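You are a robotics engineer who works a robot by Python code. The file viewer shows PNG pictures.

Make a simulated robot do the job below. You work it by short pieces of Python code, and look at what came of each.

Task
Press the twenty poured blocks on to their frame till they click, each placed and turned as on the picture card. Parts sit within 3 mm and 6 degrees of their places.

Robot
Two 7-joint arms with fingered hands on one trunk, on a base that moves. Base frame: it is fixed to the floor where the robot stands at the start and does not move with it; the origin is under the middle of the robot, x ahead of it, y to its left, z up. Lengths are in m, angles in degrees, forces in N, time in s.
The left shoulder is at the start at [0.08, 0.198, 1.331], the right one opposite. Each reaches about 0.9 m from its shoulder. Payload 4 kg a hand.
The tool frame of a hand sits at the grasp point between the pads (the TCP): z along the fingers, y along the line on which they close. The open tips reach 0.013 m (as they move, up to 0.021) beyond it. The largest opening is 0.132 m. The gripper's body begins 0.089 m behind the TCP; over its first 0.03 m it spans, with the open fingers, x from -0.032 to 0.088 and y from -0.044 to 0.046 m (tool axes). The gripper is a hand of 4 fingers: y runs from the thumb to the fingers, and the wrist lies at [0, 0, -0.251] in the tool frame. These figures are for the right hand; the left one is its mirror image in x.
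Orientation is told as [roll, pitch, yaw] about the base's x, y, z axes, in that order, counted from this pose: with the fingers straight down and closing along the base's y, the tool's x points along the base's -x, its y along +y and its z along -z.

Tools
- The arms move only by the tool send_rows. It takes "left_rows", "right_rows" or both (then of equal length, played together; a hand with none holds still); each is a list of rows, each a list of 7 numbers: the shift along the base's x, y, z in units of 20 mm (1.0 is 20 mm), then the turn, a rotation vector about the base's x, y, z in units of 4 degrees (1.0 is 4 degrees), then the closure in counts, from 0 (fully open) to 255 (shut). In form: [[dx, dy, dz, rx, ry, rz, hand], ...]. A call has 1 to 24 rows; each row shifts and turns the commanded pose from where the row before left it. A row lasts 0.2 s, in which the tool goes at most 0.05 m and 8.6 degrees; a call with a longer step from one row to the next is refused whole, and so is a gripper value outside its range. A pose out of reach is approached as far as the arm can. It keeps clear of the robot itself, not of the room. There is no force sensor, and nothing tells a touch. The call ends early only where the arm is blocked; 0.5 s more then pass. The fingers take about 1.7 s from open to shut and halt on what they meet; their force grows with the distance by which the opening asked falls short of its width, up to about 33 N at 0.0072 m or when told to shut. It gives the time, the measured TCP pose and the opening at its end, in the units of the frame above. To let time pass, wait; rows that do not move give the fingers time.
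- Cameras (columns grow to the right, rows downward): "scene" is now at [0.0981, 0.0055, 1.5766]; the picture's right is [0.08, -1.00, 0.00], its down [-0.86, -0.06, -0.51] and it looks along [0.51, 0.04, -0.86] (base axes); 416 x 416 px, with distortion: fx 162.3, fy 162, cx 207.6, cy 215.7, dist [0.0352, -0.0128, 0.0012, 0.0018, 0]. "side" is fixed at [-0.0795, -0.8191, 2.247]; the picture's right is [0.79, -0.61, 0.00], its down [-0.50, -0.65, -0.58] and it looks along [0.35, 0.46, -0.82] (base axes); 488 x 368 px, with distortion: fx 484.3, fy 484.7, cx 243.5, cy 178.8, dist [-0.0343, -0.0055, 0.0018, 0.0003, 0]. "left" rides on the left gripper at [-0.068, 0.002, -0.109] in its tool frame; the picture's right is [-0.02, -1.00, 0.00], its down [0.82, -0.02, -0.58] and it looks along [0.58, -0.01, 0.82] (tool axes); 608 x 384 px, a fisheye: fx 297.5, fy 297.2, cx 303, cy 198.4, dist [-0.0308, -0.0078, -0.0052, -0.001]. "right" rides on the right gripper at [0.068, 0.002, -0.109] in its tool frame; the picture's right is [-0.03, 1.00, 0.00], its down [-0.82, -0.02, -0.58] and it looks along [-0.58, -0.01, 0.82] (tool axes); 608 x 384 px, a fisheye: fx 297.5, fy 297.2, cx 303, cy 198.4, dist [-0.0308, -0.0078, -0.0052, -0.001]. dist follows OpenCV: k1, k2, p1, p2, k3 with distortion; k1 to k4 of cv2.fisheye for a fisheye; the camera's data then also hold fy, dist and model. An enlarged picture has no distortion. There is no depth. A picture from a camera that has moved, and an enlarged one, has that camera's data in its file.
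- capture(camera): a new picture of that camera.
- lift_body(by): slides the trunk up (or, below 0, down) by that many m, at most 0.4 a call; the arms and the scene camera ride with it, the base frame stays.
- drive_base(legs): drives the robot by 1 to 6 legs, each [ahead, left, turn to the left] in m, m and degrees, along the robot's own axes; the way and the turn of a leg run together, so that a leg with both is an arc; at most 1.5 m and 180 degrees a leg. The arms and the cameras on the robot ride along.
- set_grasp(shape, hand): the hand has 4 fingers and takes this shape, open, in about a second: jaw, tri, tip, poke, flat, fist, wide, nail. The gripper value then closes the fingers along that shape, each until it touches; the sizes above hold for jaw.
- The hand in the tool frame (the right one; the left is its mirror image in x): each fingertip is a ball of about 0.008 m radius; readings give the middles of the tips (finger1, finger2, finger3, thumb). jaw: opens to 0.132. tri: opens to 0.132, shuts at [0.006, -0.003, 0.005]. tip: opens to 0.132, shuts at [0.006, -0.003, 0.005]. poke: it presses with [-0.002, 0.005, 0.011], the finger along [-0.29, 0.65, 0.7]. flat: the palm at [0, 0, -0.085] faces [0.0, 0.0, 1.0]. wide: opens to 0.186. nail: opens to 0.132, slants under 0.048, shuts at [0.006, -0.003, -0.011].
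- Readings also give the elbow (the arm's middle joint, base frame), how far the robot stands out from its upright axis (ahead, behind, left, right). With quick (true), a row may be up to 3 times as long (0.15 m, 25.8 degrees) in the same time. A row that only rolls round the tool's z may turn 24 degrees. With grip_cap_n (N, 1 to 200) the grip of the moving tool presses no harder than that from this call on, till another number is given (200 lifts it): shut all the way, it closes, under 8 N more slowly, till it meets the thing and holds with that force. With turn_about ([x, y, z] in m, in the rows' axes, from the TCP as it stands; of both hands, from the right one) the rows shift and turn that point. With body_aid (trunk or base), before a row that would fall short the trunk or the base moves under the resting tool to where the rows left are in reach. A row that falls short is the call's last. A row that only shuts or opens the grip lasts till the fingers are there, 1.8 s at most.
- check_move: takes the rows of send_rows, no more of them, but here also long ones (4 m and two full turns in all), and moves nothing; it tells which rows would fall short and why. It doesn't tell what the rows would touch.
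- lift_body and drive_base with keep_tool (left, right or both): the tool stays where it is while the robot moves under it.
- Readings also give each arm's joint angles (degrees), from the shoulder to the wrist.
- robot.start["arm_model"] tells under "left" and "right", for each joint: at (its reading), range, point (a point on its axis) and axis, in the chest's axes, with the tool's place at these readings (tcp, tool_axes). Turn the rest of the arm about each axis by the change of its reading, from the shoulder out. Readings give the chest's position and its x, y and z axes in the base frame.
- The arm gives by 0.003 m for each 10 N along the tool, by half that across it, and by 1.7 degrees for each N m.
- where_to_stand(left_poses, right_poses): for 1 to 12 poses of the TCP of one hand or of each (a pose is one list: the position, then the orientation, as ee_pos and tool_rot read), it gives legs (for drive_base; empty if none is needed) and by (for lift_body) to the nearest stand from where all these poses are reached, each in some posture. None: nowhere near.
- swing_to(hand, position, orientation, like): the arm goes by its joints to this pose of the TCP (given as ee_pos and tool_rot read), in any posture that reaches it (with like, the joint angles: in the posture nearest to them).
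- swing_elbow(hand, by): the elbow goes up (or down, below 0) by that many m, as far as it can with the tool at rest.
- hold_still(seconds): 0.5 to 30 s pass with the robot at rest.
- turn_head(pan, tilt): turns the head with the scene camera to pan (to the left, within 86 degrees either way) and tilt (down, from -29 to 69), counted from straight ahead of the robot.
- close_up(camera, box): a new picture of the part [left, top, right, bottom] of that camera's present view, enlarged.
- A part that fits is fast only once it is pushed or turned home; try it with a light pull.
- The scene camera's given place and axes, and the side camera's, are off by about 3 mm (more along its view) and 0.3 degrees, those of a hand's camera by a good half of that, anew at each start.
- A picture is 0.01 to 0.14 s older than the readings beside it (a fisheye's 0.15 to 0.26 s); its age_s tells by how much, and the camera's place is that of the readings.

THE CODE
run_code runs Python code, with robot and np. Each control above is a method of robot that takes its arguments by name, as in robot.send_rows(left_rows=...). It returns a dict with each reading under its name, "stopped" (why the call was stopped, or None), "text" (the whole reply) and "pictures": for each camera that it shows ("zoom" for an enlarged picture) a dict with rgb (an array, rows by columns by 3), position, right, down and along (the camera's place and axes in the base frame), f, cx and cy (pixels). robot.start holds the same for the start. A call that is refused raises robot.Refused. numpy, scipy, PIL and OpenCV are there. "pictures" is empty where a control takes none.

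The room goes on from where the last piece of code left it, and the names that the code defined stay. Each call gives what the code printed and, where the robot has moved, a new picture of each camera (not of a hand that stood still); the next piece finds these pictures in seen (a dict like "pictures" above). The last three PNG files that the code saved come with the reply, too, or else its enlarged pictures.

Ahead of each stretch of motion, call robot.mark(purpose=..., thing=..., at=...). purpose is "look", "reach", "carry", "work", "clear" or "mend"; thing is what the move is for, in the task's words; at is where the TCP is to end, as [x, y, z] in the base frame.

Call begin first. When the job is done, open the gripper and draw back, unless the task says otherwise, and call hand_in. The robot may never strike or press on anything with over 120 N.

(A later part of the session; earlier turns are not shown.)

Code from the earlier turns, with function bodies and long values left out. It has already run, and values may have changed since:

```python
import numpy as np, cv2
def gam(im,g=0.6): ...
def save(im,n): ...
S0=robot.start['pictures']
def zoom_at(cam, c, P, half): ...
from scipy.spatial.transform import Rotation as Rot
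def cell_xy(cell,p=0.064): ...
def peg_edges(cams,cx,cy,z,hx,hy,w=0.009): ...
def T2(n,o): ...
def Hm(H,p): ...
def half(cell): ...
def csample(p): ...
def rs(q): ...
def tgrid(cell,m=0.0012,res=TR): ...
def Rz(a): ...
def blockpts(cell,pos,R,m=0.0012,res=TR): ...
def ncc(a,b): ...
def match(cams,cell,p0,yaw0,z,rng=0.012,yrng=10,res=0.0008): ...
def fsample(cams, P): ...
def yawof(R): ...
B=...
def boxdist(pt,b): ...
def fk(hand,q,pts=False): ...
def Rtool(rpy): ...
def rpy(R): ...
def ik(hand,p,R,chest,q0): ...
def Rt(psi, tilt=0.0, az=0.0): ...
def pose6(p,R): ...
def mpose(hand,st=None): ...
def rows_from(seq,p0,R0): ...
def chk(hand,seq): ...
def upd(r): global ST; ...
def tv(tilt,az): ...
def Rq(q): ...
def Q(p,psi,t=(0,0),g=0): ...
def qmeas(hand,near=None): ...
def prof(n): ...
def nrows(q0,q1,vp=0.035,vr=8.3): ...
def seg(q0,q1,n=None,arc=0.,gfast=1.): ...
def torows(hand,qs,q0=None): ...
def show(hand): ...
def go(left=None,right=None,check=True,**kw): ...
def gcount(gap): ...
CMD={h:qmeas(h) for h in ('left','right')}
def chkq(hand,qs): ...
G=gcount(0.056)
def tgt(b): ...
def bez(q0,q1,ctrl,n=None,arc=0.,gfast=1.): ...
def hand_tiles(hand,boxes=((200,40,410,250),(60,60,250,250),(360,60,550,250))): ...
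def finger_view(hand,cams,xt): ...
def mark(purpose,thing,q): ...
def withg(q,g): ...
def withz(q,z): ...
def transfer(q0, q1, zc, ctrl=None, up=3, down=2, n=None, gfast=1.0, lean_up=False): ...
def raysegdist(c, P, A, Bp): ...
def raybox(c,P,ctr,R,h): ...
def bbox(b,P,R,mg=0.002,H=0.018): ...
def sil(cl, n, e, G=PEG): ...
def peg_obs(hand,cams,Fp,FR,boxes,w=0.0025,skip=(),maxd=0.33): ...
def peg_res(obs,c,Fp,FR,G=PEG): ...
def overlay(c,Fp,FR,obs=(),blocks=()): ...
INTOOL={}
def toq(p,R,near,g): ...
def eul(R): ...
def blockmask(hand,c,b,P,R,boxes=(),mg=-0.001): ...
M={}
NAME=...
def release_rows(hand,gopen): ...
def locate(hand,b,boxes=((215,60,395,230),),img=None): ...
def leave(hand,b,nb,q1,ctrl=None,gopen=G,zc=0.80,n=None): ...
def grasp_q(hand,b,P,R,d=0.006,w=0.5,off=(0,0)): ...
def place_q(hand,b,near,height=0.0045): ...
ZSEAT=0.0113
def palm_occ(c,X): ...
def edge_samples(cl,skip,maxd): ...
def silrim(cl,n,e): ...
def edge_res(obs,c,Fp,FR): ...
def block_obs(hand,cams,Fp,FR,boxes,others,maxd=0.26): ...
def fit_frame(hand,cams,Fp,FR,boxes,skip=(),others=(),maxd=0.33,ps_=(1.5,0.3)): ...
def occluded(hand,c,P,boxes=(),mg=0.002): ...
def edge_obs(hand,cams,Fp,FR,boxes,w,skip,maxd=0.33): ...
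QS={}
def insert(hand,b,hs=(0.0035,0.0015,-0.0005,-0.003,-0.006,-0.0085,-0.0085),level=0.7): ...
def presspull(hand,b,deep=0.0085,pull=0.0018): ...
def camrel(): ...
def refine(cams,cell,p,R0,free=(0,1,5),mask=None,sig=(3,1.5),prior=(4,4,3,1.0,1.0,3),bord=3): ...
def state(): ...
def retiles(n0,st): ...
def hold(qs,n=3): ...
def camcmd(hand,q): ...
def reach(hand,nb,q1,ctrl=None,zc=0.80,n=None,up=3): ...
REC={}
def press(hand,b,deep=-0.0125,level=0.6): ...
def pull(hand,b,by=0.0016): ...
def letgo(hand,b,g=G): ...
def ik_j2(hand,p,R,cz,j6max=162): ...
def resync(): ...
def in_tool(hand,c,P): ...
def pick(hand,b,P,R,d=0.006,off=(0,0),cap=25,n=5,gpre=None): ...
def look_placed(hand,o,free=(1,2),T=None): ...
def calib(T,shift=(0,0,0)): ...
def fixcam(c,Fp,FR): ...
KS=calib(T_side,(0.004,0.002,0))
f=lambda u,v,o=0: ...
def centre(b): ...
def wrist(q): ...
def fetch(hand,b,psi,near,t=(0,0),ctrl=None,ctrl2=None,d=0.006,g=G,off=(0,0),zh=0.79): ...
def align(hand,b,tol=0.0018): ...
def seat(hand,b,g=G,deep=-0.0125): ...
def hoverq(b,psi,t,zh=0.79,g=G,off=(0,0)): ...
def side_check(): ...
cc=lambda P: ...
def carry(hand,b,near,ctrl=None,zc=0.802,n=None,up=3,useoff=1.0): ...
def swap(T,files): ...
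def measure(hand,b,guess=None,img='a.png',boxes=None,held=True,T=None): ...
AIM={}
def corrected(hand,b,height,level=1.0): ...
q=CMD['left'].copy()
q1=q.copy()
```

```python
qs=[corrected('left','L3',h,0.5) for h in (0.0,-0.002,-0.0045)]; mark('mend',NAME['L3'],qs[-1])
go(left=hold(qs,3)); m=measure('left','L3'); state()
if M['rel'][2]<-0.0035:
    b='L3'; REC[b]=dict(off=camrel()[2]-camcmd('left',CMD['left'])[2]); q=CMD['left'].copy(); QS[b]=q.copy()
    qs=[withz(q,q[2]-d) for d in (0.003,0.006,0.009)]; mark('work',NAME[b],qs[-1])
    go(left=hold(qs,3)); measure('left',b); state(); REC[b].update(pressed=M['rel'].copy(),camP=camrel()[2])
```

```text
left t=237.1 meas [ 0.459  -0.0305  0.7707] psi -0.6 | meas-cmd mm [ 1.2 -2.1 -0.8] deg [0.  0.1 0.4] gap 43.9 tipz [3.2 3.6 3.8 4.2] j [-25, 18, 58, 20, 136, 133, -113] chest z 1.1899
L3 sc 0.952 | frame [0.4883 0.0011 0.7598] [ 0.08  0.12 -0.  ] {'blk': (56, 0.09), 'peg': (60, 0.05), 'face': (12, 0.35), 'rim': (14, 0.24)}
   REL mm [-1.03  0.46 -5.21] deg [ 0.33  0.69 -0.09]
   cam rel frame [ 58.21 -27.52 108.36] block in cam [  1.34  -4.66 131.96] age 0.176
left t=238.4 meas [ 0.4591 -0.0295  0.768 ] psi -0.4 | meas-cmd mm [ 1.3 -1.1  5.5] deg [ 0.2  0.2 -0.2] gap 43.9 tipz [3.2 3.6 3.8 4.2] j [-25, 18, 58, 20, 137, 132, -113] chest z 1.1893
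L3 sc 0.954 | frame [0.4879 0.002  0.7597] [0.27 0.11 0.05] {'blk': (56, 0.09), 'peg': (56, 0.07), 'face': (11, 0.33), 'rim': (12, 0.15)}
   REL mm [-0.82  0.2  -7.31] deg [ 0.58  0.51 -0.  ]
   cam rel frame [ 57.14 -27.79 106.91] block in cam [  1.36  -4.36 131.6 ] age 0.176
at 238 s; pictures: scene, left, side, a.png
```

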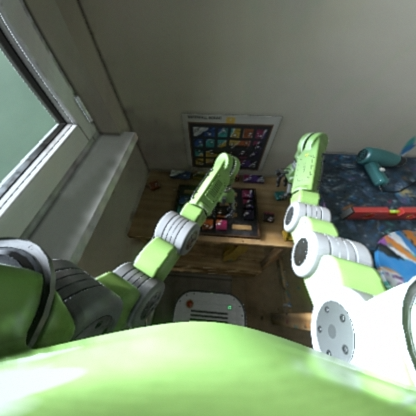

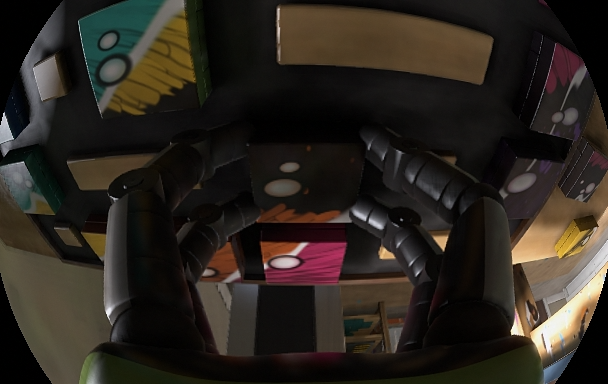

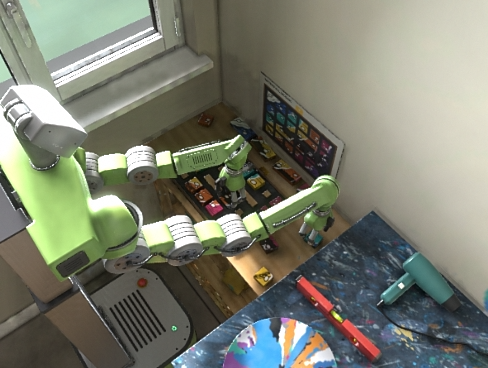

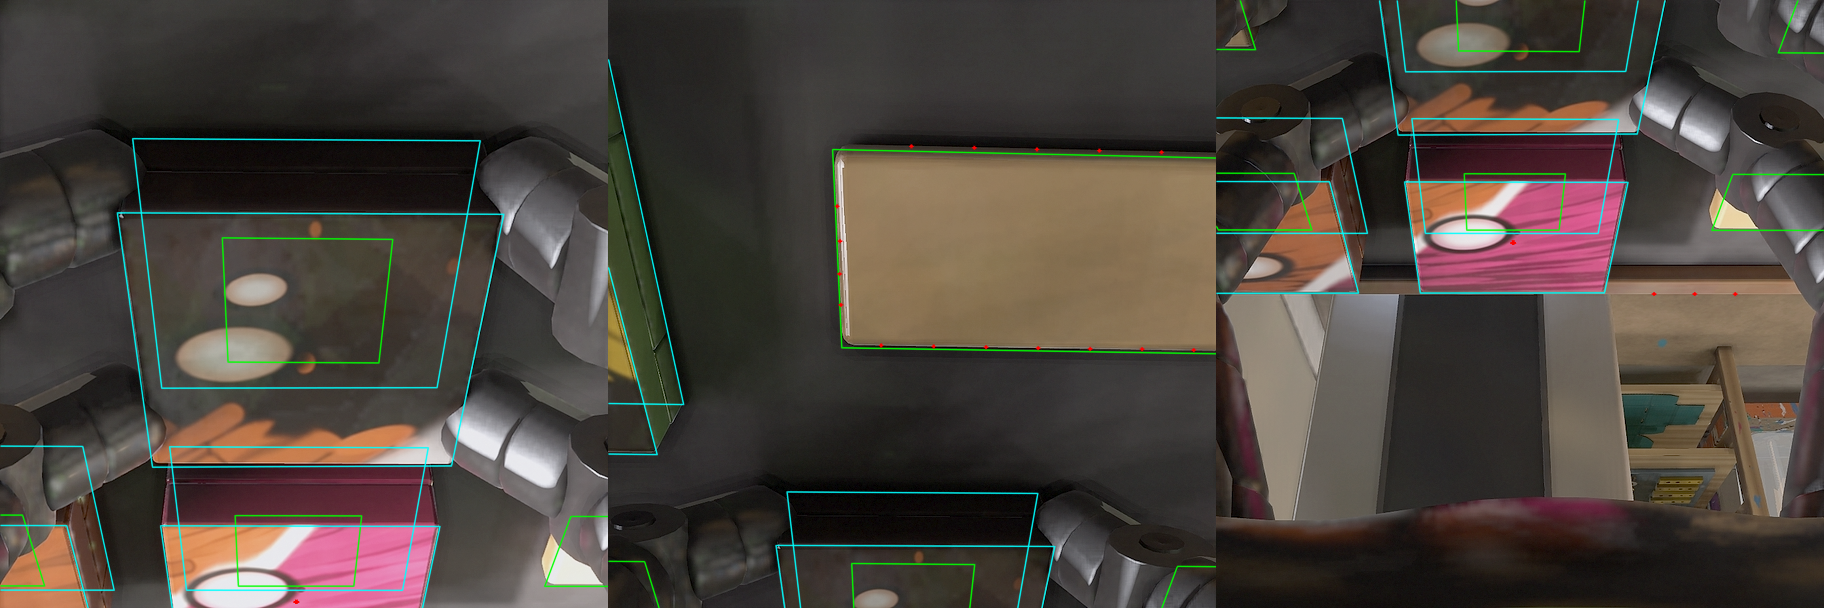

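```python
pull('left','L3',by=0.0010); state(); letgo('left','L3'); state()
```

```text
left t=239.7 meas [ 0.4586 -0.0292  0.7699] psi -0.6 | meas-cmd mm [ 0.8 -0.8 -1.2] deg [ 0.1 -0.3  0.2] gap 43.9 tipz [3.2 3.6 3.8 4.2] j [-25, 17, 58, 20, 137, 132, -113] chest z 1.1885
L3 sc 0.955 | frame [0.4876 0.0008 0.7599] [0.06 0.21 0.08] {'blk': (56, 0.06), 'peg': (60, 0.07), 'face': (8, 0.36), 'rim': (12, 0.17)}
   REL mm [-0.95 -0.19 -6.13] deg [ 0.3   0.41 -0.05]
Traceback (most recent call last):
  File "code91", line 2, in <module>
    pull('left','L3',by=0.0010); state(); letgo('left','L3'); state()
    ~~~~^^^^^^^^^^^^^^^^^^^^^^^
  File "code51", line 22, in pull
    assert M['rel'][2]<REC[b]['pressed'][2]+0.00045,'came up'
           ^^^^^^^^^^^^^^^^^^^^^^^^^^^^^^^^^^^^^^^^
AssertionError: came up
at 240 s; pictures: scene, side, a.png
```

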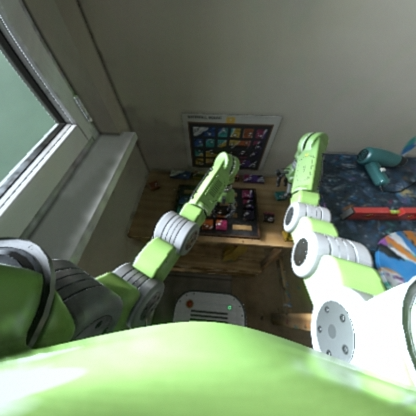

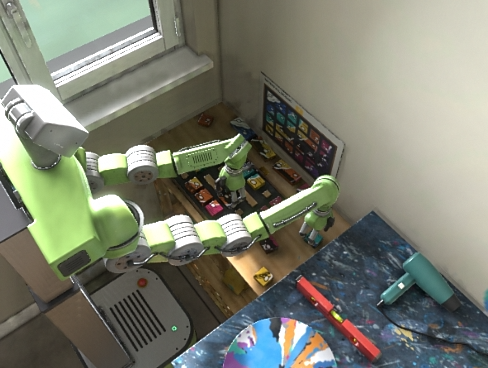

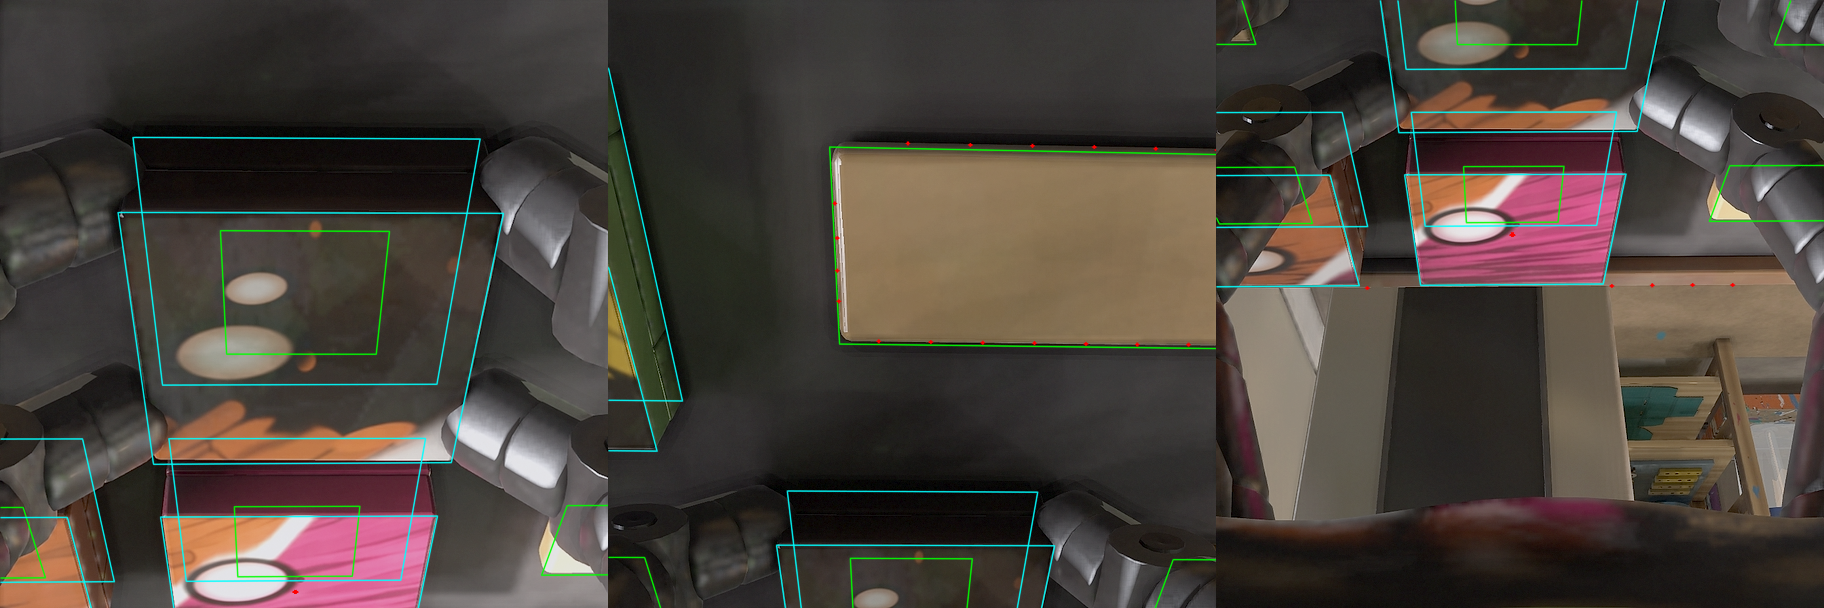

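```python
b='L3'; q=CMD['left'].copy(); qs=[withz(q,q[2]-d) for d in (0.004,0.008,0.012)]; mark('work',NAME[b],qs[-1])
go(left=hold(qs,4)); measure('left',b); state(); REC[b].update(pressed=M['rel'].copy(),camP=camrel()[2])
pull('left','L3',by=0.0018); state(); letgo('left','L3'); state()
```

```text
left t=241.2 meas [ 0.4597 -0.03    0.7684] psi -0.3 | meas-cmd mm [ 1.9 -1.6  9.3] deg [ 0.3  0.4 -0.3] gap 43.9 tipz [3.2 3.6 3.8 4.2] j [-25, 18, 57, 21, 137, 132, -112] chest z 1.1890
L3 sc 0.954 | frame [4.877e-01 6.000e-04 7.587e-01] [ 0.08  0.1  -0.05] {'blk': (56, 0.04), 'peg': (55, 0.08), 'face': (14, 0.28), 'rim': (12, 0.15)}
   REL mm [-0.36  0.23 -6.9 ] deg [0.82 0.31 0.02]
   cam rel frame [ 57.01 -27.95 106.73] block in cam [  1.21  -4.23 130.82] age 0.176
left t=242.3 meas [ 0.4592 -0.031   0.7719] psi -0.4 | meas-cmd mm [ 1.4 -2.6  0.2] deg [ 0.3 -0.1  0.2] gap 44.0 tipz [3.2 3.6 3.8 4.2] j [-25, 18, 58, 20, 137, 133, -113] chest z 1.1891
L3 sc 0.954 | frame [0.4881 0.0014 0.7589] [0.1  0.17 0.  ] {'blk': (56, 0.04), 'peg': (60, 0.07), 'face': (11, 0.31), 'rim': (12, 0.17)}
   REL mm [-0.96 -0.24 -4.67] deg [ 0.34  0.32 -0.05]
Traceback (most recent call last):
  File "code92", line 4, in <module>
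    pull('left','L3',by=0.0018); state(); letgo('left','L3'); state()
    ~~~~^^^^^^^^^^^^^^^^^^^^^^^
  File "code51", line 22, in pull
    assert M['rel'][2]<REC[b]['pressed'][2]+0.00045,'came up'
           ^^^^^^^^^^^^^^^^^^^^^^^^^^^^^^^^^^^^^^^^
AssertionError: came up
at 242 s; pictures: scene, side, a.png
```

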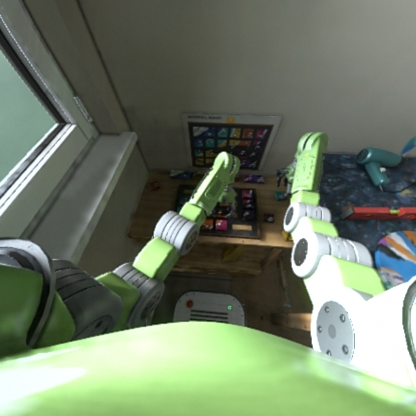

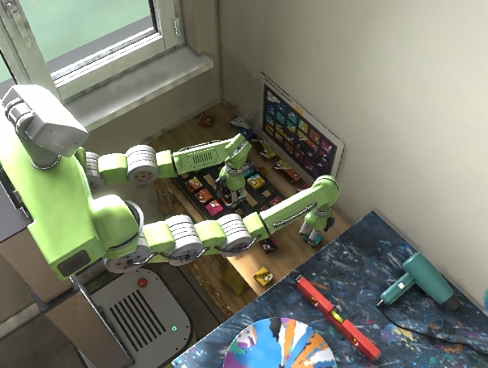

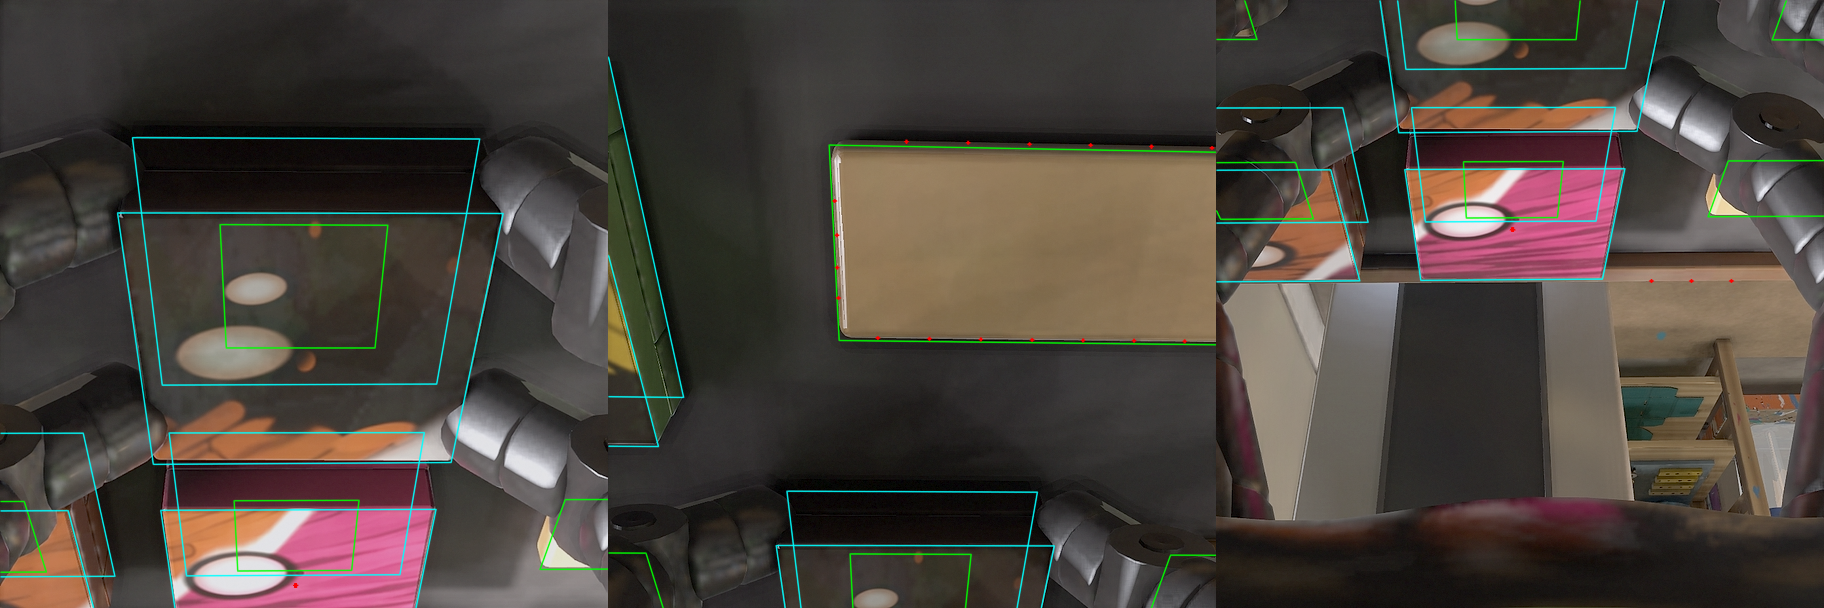

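```python
def reseat(hand,b,up=0.016):
    q=CMD[hand].copy(); qt=withz(q,q[2]+up); qd=withz(q,q[2]+(0.002-M['rel'][2])); mark('mend',NAME[b],qd)
    go(**{hand:hold(seg(q,qt,n=3)+[qt]+seg(qt,qd,n=2),3)}); measure(hand,b)
def enter(hand,b,level=0.5):
    qs=[corrected(hand,b,h,level) for h in (0.001,-0.001,-0.003,-0.0048)]; mark('work',NAME[b],qs[-1])
    go(**{hand:hold(qs,3)}); measure(hand,b); assert M['rel'][2]<-0.0035,'caught on the edge'
    REC[b]=dict(off=camrel()[2]-camcmd(hand,CMD[hand])[2]); QS[b]=CMD[hand].copy()
def home(hand,b,by=0.0085):
    q=QS[b]; qs=[withz(q,q[2]-d) for d in (by/3,2*by/3,by)]; mark('work',NAME[b],qs[-1])
    go(**{hand:hold(qs,3)}); measure(hand,b); REC[b].update(pressed=M['rel'].copy(),camP=camrel()[2])
AIM['L3']=np.array([-0.00065,0.0])
reseat('left','L3'); enter('left','L3'); home('left','L3'); pull('left','L3',by=0.0016); letgo('left','L3')
```

```text
left t=244.2 meas [ 0.4577 -0.0302  0.7769] psi -0.4 | meas-cmd mm [-0.1 -1.8 -1.4] deg [ 0.3 -0.1  0.2] gap 44.0 tipz [3.2 3.6 3.8 4.2] j [-25, 17, 60, 20, 136, 134, -114] chest z 1.1891
L3 sc 0.953 | frame [4.866e-01 1.000e-04 7.587e-01] [0.04 0.16 0.08] {'blk': (56, 0.03), 'peg': (62, 0.06), 'face': (16, 0.33), 'rim': (12, 0.2)}
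   REL mm [-1.04  0.04  1.46] deg [ 0.32  0.29 -0.02]
left t=246.0 meas [ 0.4597 -0.0296  0.7724] psi -0.4 | meas-cmd mm [ 1.6 -1.3  0.3] deg [0.2 0.1 0.3] gap 44.0 tipz [3.2 3.6 3.8 4.2] j [-25, 17, 58, 21, 137, 133, -114] chest z 1.1891
L3 sc 0.954 | frame [0.4878 0.0013 0.7597] [0.12 0.12 0.01] {'blk': (56, 0.06), 'peg': (59, 0.08), 'face': (9, 0.35), 'rim': (12, 0.17)}
   REL mm [-0.62 -0.18 -4.86] deg [ 0.28  0.17 -0.01]
left t=247.3 meas [ 0.4586 -0.0301  0.7702] psi -0.4 | meas-cmd mm [ 0.5 -1.8  6.6] deg [0.2 0.3 0. ] gap 43.7 tipz [3.2 3.6 3.8 4.2] j [-25, 18, 57, 21, 137, 132, -113] chest z 1.1883
L3 sc 0.954 | frame [4.887e-01 4.000e-04 7.586e-01] [0.15 0.14 0.01] {'blk': (56, 0.04), 'peg': (60, 0.09), 'face': (6, 0.31), 'rim': (13, 0.16)}
   REL mm [-0.59  0.2  -7.08] deg [0.7  0.42 0.02]
left t=248.6 meas [ 0.4589 -0.0296  0.7708] psi -0.5 | meas-cmd mm [ 0.8 -1.3 -0.6] deg [ 0.2 -0.1  0.3] gap 43.9 tipz [3.2 3.6 3.8 4.2] j [-25, 18, 58, 21, 137, 133, -113] chest z 1.1886
L3 sc 0.955 | frame [4.881e-01 1.000e-04 7.597e-01] [ 0.11  0.13 -0.01] {'blk': (48, 0.07), 'peg': (59, 0.07), 'face': (10, 0.32), 'rim': (14, 0.22)}
   REL mm [-0.96 -0.15 -6.13] deg [ 0.28  0.46 -0.  ]
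Traceback (most recent call last):
  File "code93", line 13, in <module>
    reseat('left','L3'); enter('left','L3'); home('left','L3'); pull('left','L3',by=0.0016); letgo('left','L3')
                                                                ~~~~^^^^^^^^^^^^^^^^^^^^^^^
  File "code51", line 22, in pull
    assert M['rel'][2]<REC[b]['pressed'][2]+0.00045,'came up'
           ^^^^^^^^^^^^^^^^^^^^^^^^^^^^^^^^^^^^^^^^
AssertionError: came up
at 249 s; pictures: scene, side, a.png
```

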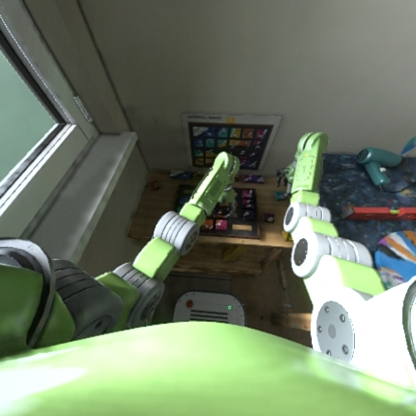

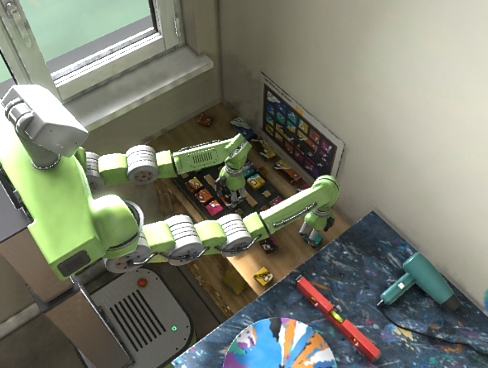

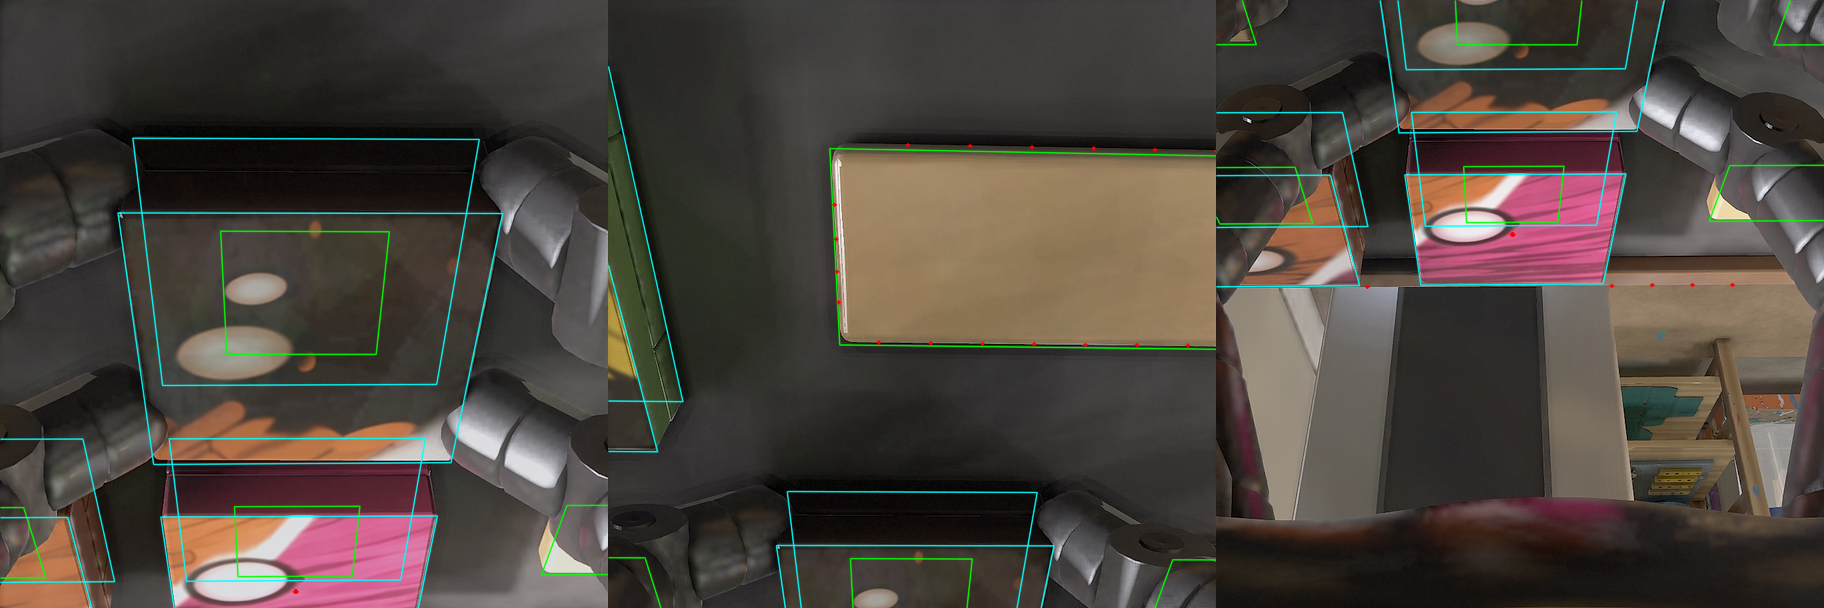

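```python
gs=(M['P'],M['R']); q0=withg(CMD['left'],G); mark('mend',NAME['L3'],q0); go(left=hold([q0],2))
measure('left','L3',guess=gs,held=False); state()
Fp,FR=KS; P0=Fp+FR@np.r_[cell_xy(B['L3'][0]),ZSEAT]
z=zoom_at('side',S0['side'],P0,36)
for o in ('L3','L4','R6','L7'):
    P0=Fp+FR@np.r_[cell_xy(B[o][0]),ZSEAT]; P,R,sc=refine([z],B[o][0],P0,FR,free=(0,1,5),sig=(4,2)); print(o,((FR.T@(P-P0))[:2]*1000).round(2),round(sc,2))
save(cv2.resize(gam(z['rgb']),None,fx=2.5,fy=2.5,interpolation=cv2.INTER_CUBIC),'b.png')
```

```text
left t=250.4 meas [ 0.4589 -0.0297  0.7709] psi -0.5 | meas-cmd mm [ 0.8 -1.4 -0.5] deg [ 0.2 -0.1  0.3] gap 55.9 tipz [5.5 5.  4.9 4.2] j [-25, 18, 58, 21, 137, 133, -113] chest z 1.1886
L3 sc 0.957 | frame [ 4.882e-01 -5.000e-04  7.595e-01] [0.14 0.15 0.  ] {'blk': (56, 0.06), 'peg': (58, 0.07), 'face': (10, 0.39), 'rim': (14, 0.15)}
   REL mm [-0.76  0.29 -6.12] deg [ 0.69  0.55 -0.23]
   cam rel frame [ 57.81 -27.15 108.42] block in cam [  1.46  -5.11 132.23] age 0.177
L3 [-0.35  0.11] 0.92
L4 [-0.66 -0.47] 0.99
R6 [-0.96 -0.41] 0.99
L7 [-0.95  3.37] 0.16
at 250 s; pictures: scene, left, side, a.png, b.png
```

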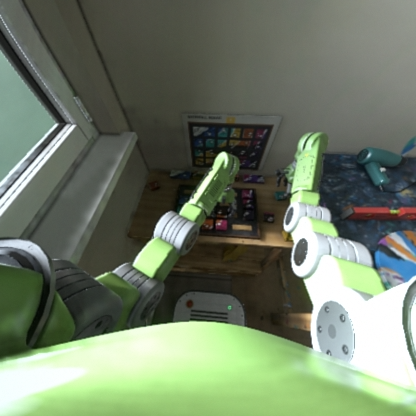

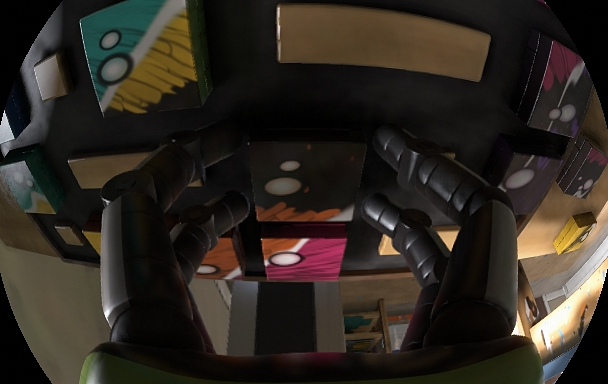

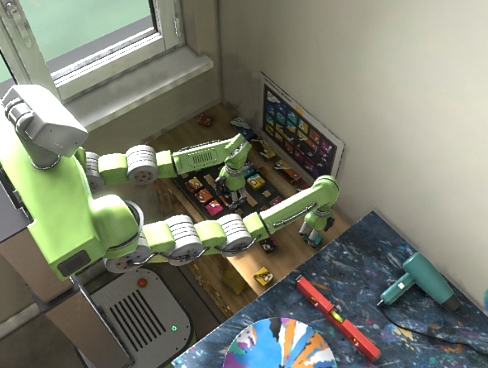

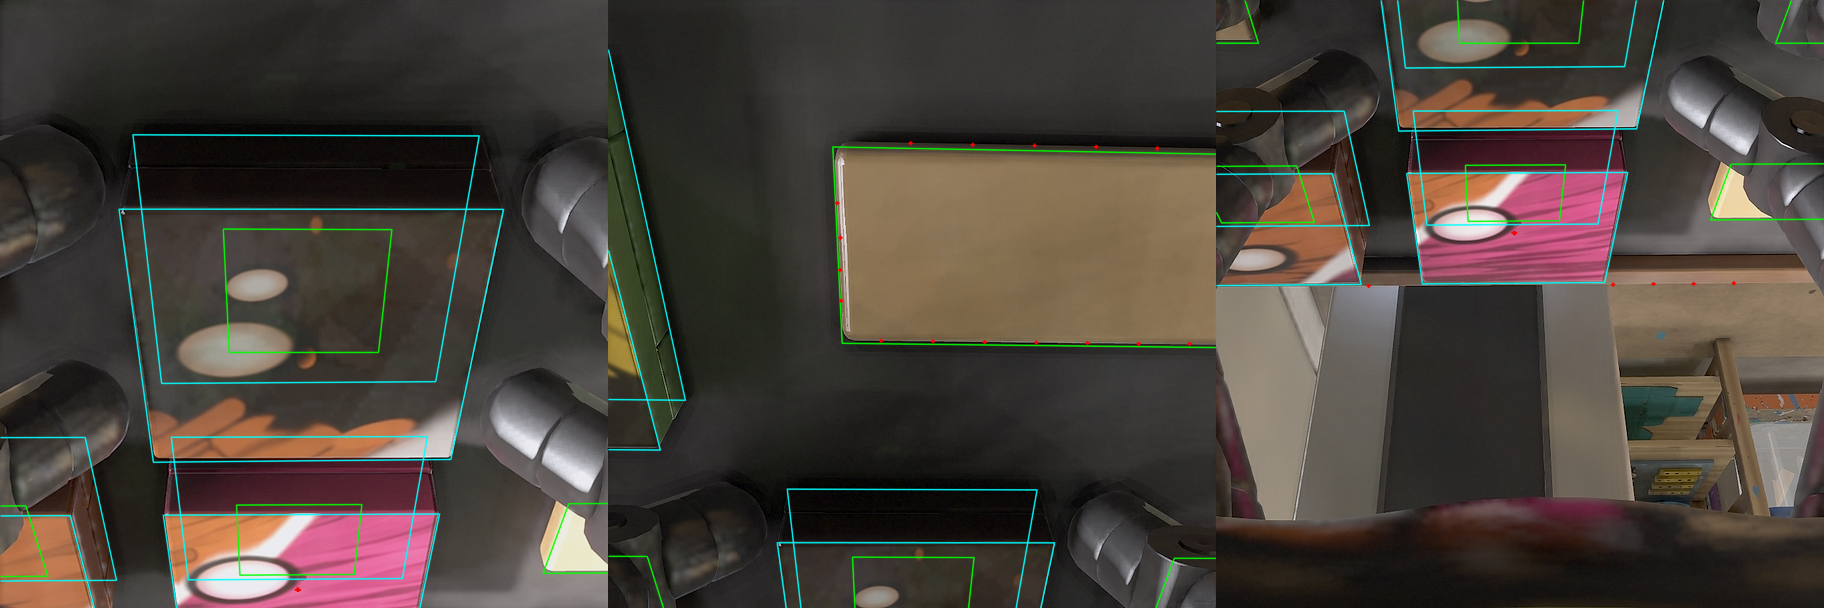

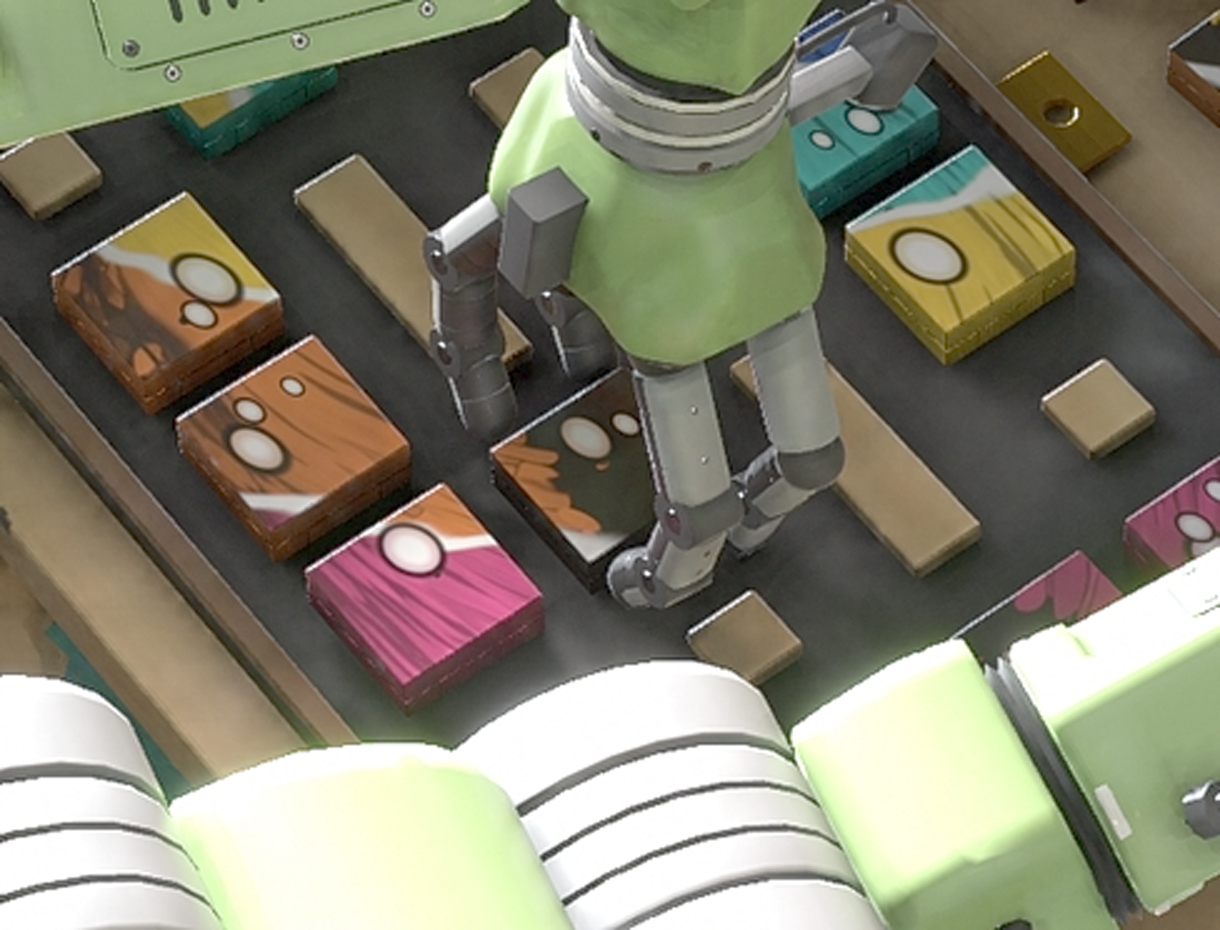

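```python
import inspect
from PIL import Image
a=robot.capture(camera='left')['pictures']['left']['rgb']
s=robot.close_up(camera='side',box=[165,95,325,275])['pictures']['zoom']['rgb']
c=robot.close_up(camera='scene',box=[120,130,300,270])['pictures']['zoom']['rgb']
Image.fromarray(a).save('l.png'); Image.fromarray(s).save('s.png'); Image.fromarray(c).save('c.png')
```

```text
at 250 s; pictures: l.png, s.png, c.png
```

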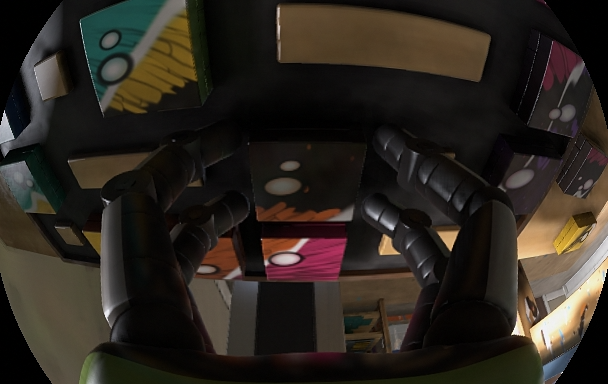

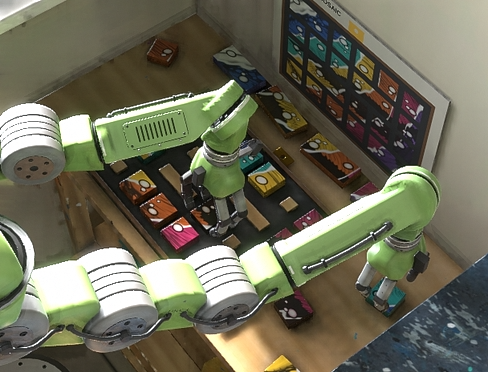

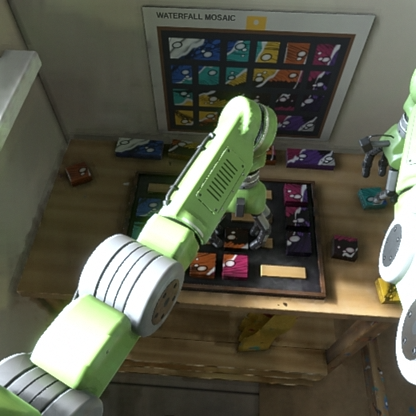

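```python
hand,b='left','L3'
measure(hand,b,guess=(M['P'],M['R']),held=False)
P,R=M['P'].copy(),M['R'].copy(); REST3=(M['rel'].copy(),M['ang'].copy())
q=CMD[hand].copy(); Pc=q[:3]+Rq(q)@in_tool(hand,M['T'][0],P); print(Pc,P, 'yaw',yawof(R), qmeas(hand,q[3]))
qg=Q(Pc+[0,0,-0.001],q[3]+(yawof(R)-qmeas(hand,q[3])[3]),g=G); print(qg)
print(chkq(hand,seg(q,qg,n=4)+[withz(qg,qg[2]+0.03)]))
```

```text
L3 sc 0.957 | frame [ 4.882e-01 -5.000e-04  7.595e-01] [0.14 0.15 0.  ] {'blk': (56, 0.06), 'peg': (58, 0.07), 'face': (10, 0.4), 'rim': (14, 0.15)}
   REL mm [-0.8   0.33 -6.15] deg [ 0.82  0.61 -0.29]
[ 0.45413938 -0.02789857  0.77072685] [ 0.45562795 -0.03244816  0.7713503 ] yaw -0.2843557652725197 [ 0.4589     -0.0297      0.7709     -0.48397315 -1.20002576 10.21136849
  0.        ]
[ 4.54139379e-01 -2.78985742e-02  7.69726850e-01 -4.46559052e-01
  0.00000000e+00  0.00000000e+00  1.46818182e+02]
every row is in reach
at 250 s; pictures: scene, side, a.png
```

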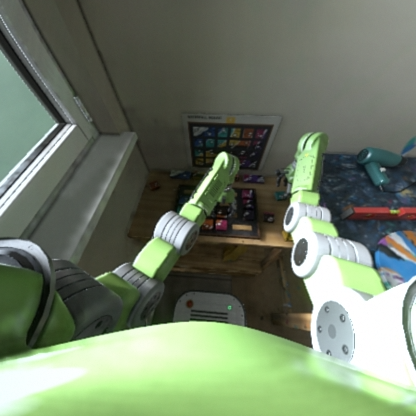

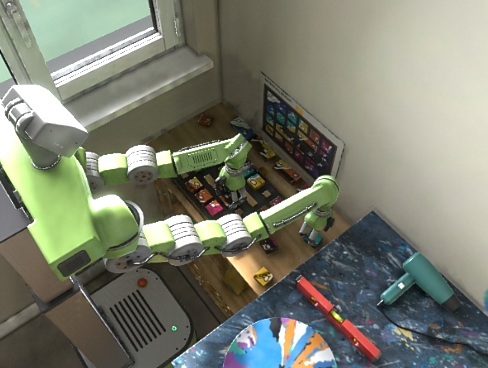

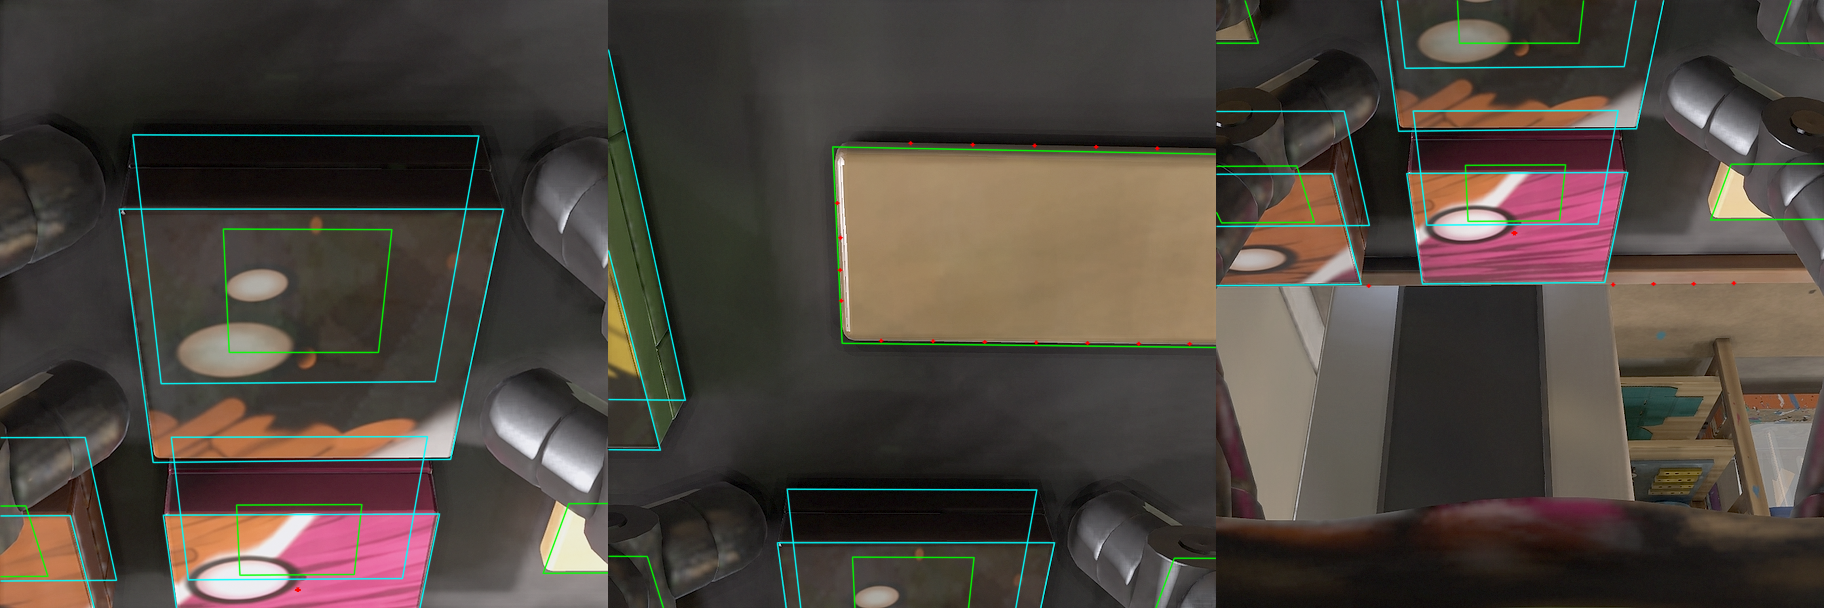

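```python
qg[1]=-0.0281
mark('mend',NAME[b],qg)
go(left=seg(q,qg,n=4)+[qg,withg(qg,255)],grip_cap_n=25)
Rh=Rq(qg); INTOOL[b]=(Rh.T@(Pc-qg[:3]),Rh.T@R)
measure(hand,b); state(); GR3=(M['rel'].copy(),M['ang'].copy())
print('in tool',(in_tool(hand,M['T'][0],M['P'])*1000).round(1))
```

```text
left t=252.8 meas [ 0.455  -0.0298  0.7707] psi -0.3 | meas-cmd mm [ 0.9 -1.7  1. ] deg [ 0.1 -0.1  0.4] gap 42.1 tipz [5.9 5.3 5.1 5.4] j [-28, 4, 65, 32, 135, 127, -108] chest z 1.1886
L3 sc 0.955 | frame [ 4.873e-01 -3.000e-04  7.600e-01] [ 0.08  0.07 -0.01] {'blk': (56, 0.08), 'peg': (58, 0.05), 'face': (24, 0.34), 'rim': (31, 0.15)}
   REL mm [-0.56  0.45 -5.06] deg [ 0.79  0.86 -0.31]
   cam rel frame [ 35.92 -28.75 120.77] block in cam [  1.3   -7.02 127.43] age 0.177
in tool [-0.7  0.3 -1.4]
at 253 s; pictures: scene, left, side, a.png
```

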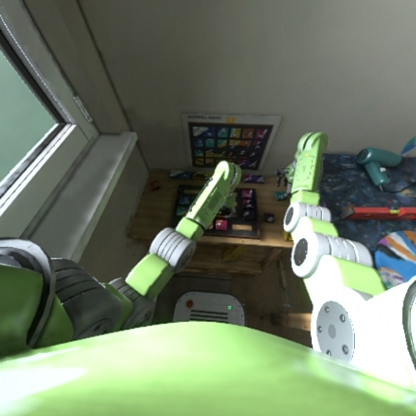

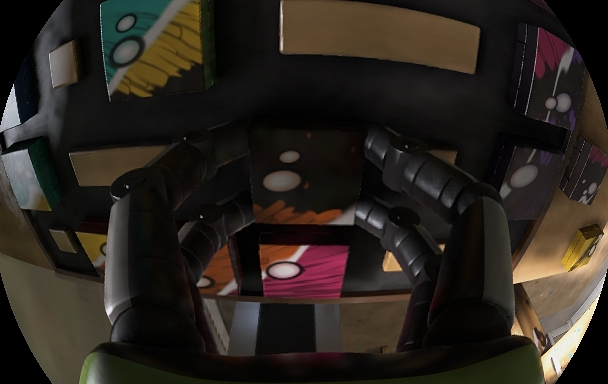

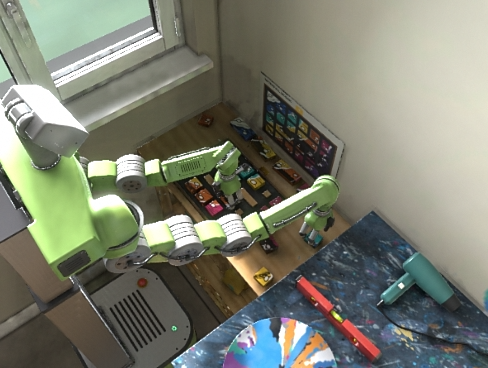

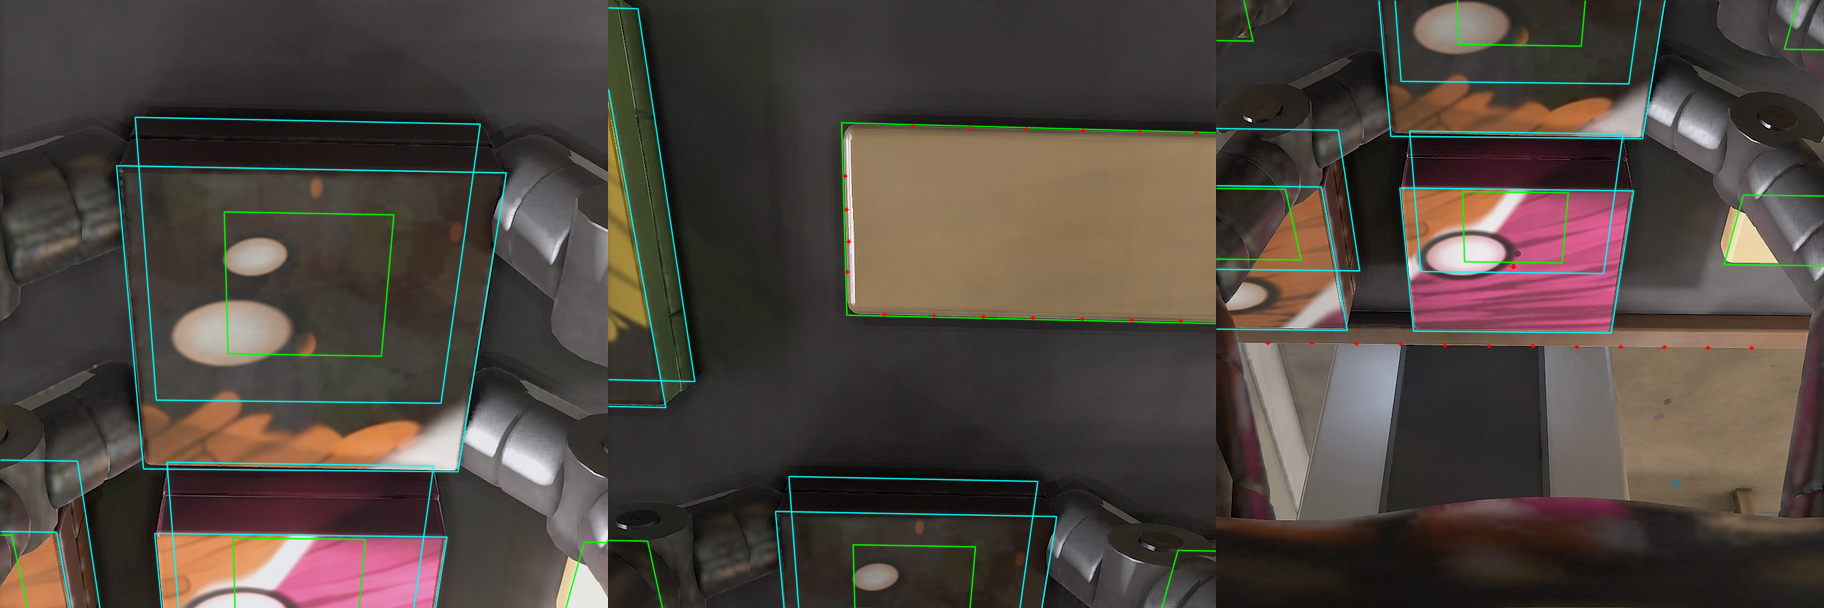

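```python
q=CMD[hand].copy(); qt=withz(q,q[2]+0.032); qd=withz(q,q[2]+(0.003-M['rel'][2])); mark('mend',NAME[b],qd)
go(left=hold(seg(q,qt,n=4)+[qt]+seg(qt,qd,n=3),3)); measure(hand,b); state()
```

```text
left t=255.1 meas [ 0.4556 -0.0293  0.7773] psi -0.3 | meas-cmd mm [ 1.5 -1.2 -0.5] deg [ 0.1 -0.1  0.4] gap 42.1 tipz [5.9 5.3 5.1 5.4] j [-28, 4, 66, 32, 134, 128, -109] chest z 1.1886
L3 sc 0.948 | frame [ 4.880e-01 -4.000e-04  7.588e-01] [ 0.18 -0.01  0.05] {'blk': (56, 0.04), 'peg': (61, 0.04), 'face': (27, 0.31), 'rim': (24, 0.18)}
   REL mm [-0.32  0.9   2.27] deg [ 0.75  0.67 -0.35]
   cam rel frame [ 36.06 -28.29 127.86] block in cam [  1.28  -7.   127.2 ] age 0.177
at 255 s; pictures: scene, left, side, a.png
```

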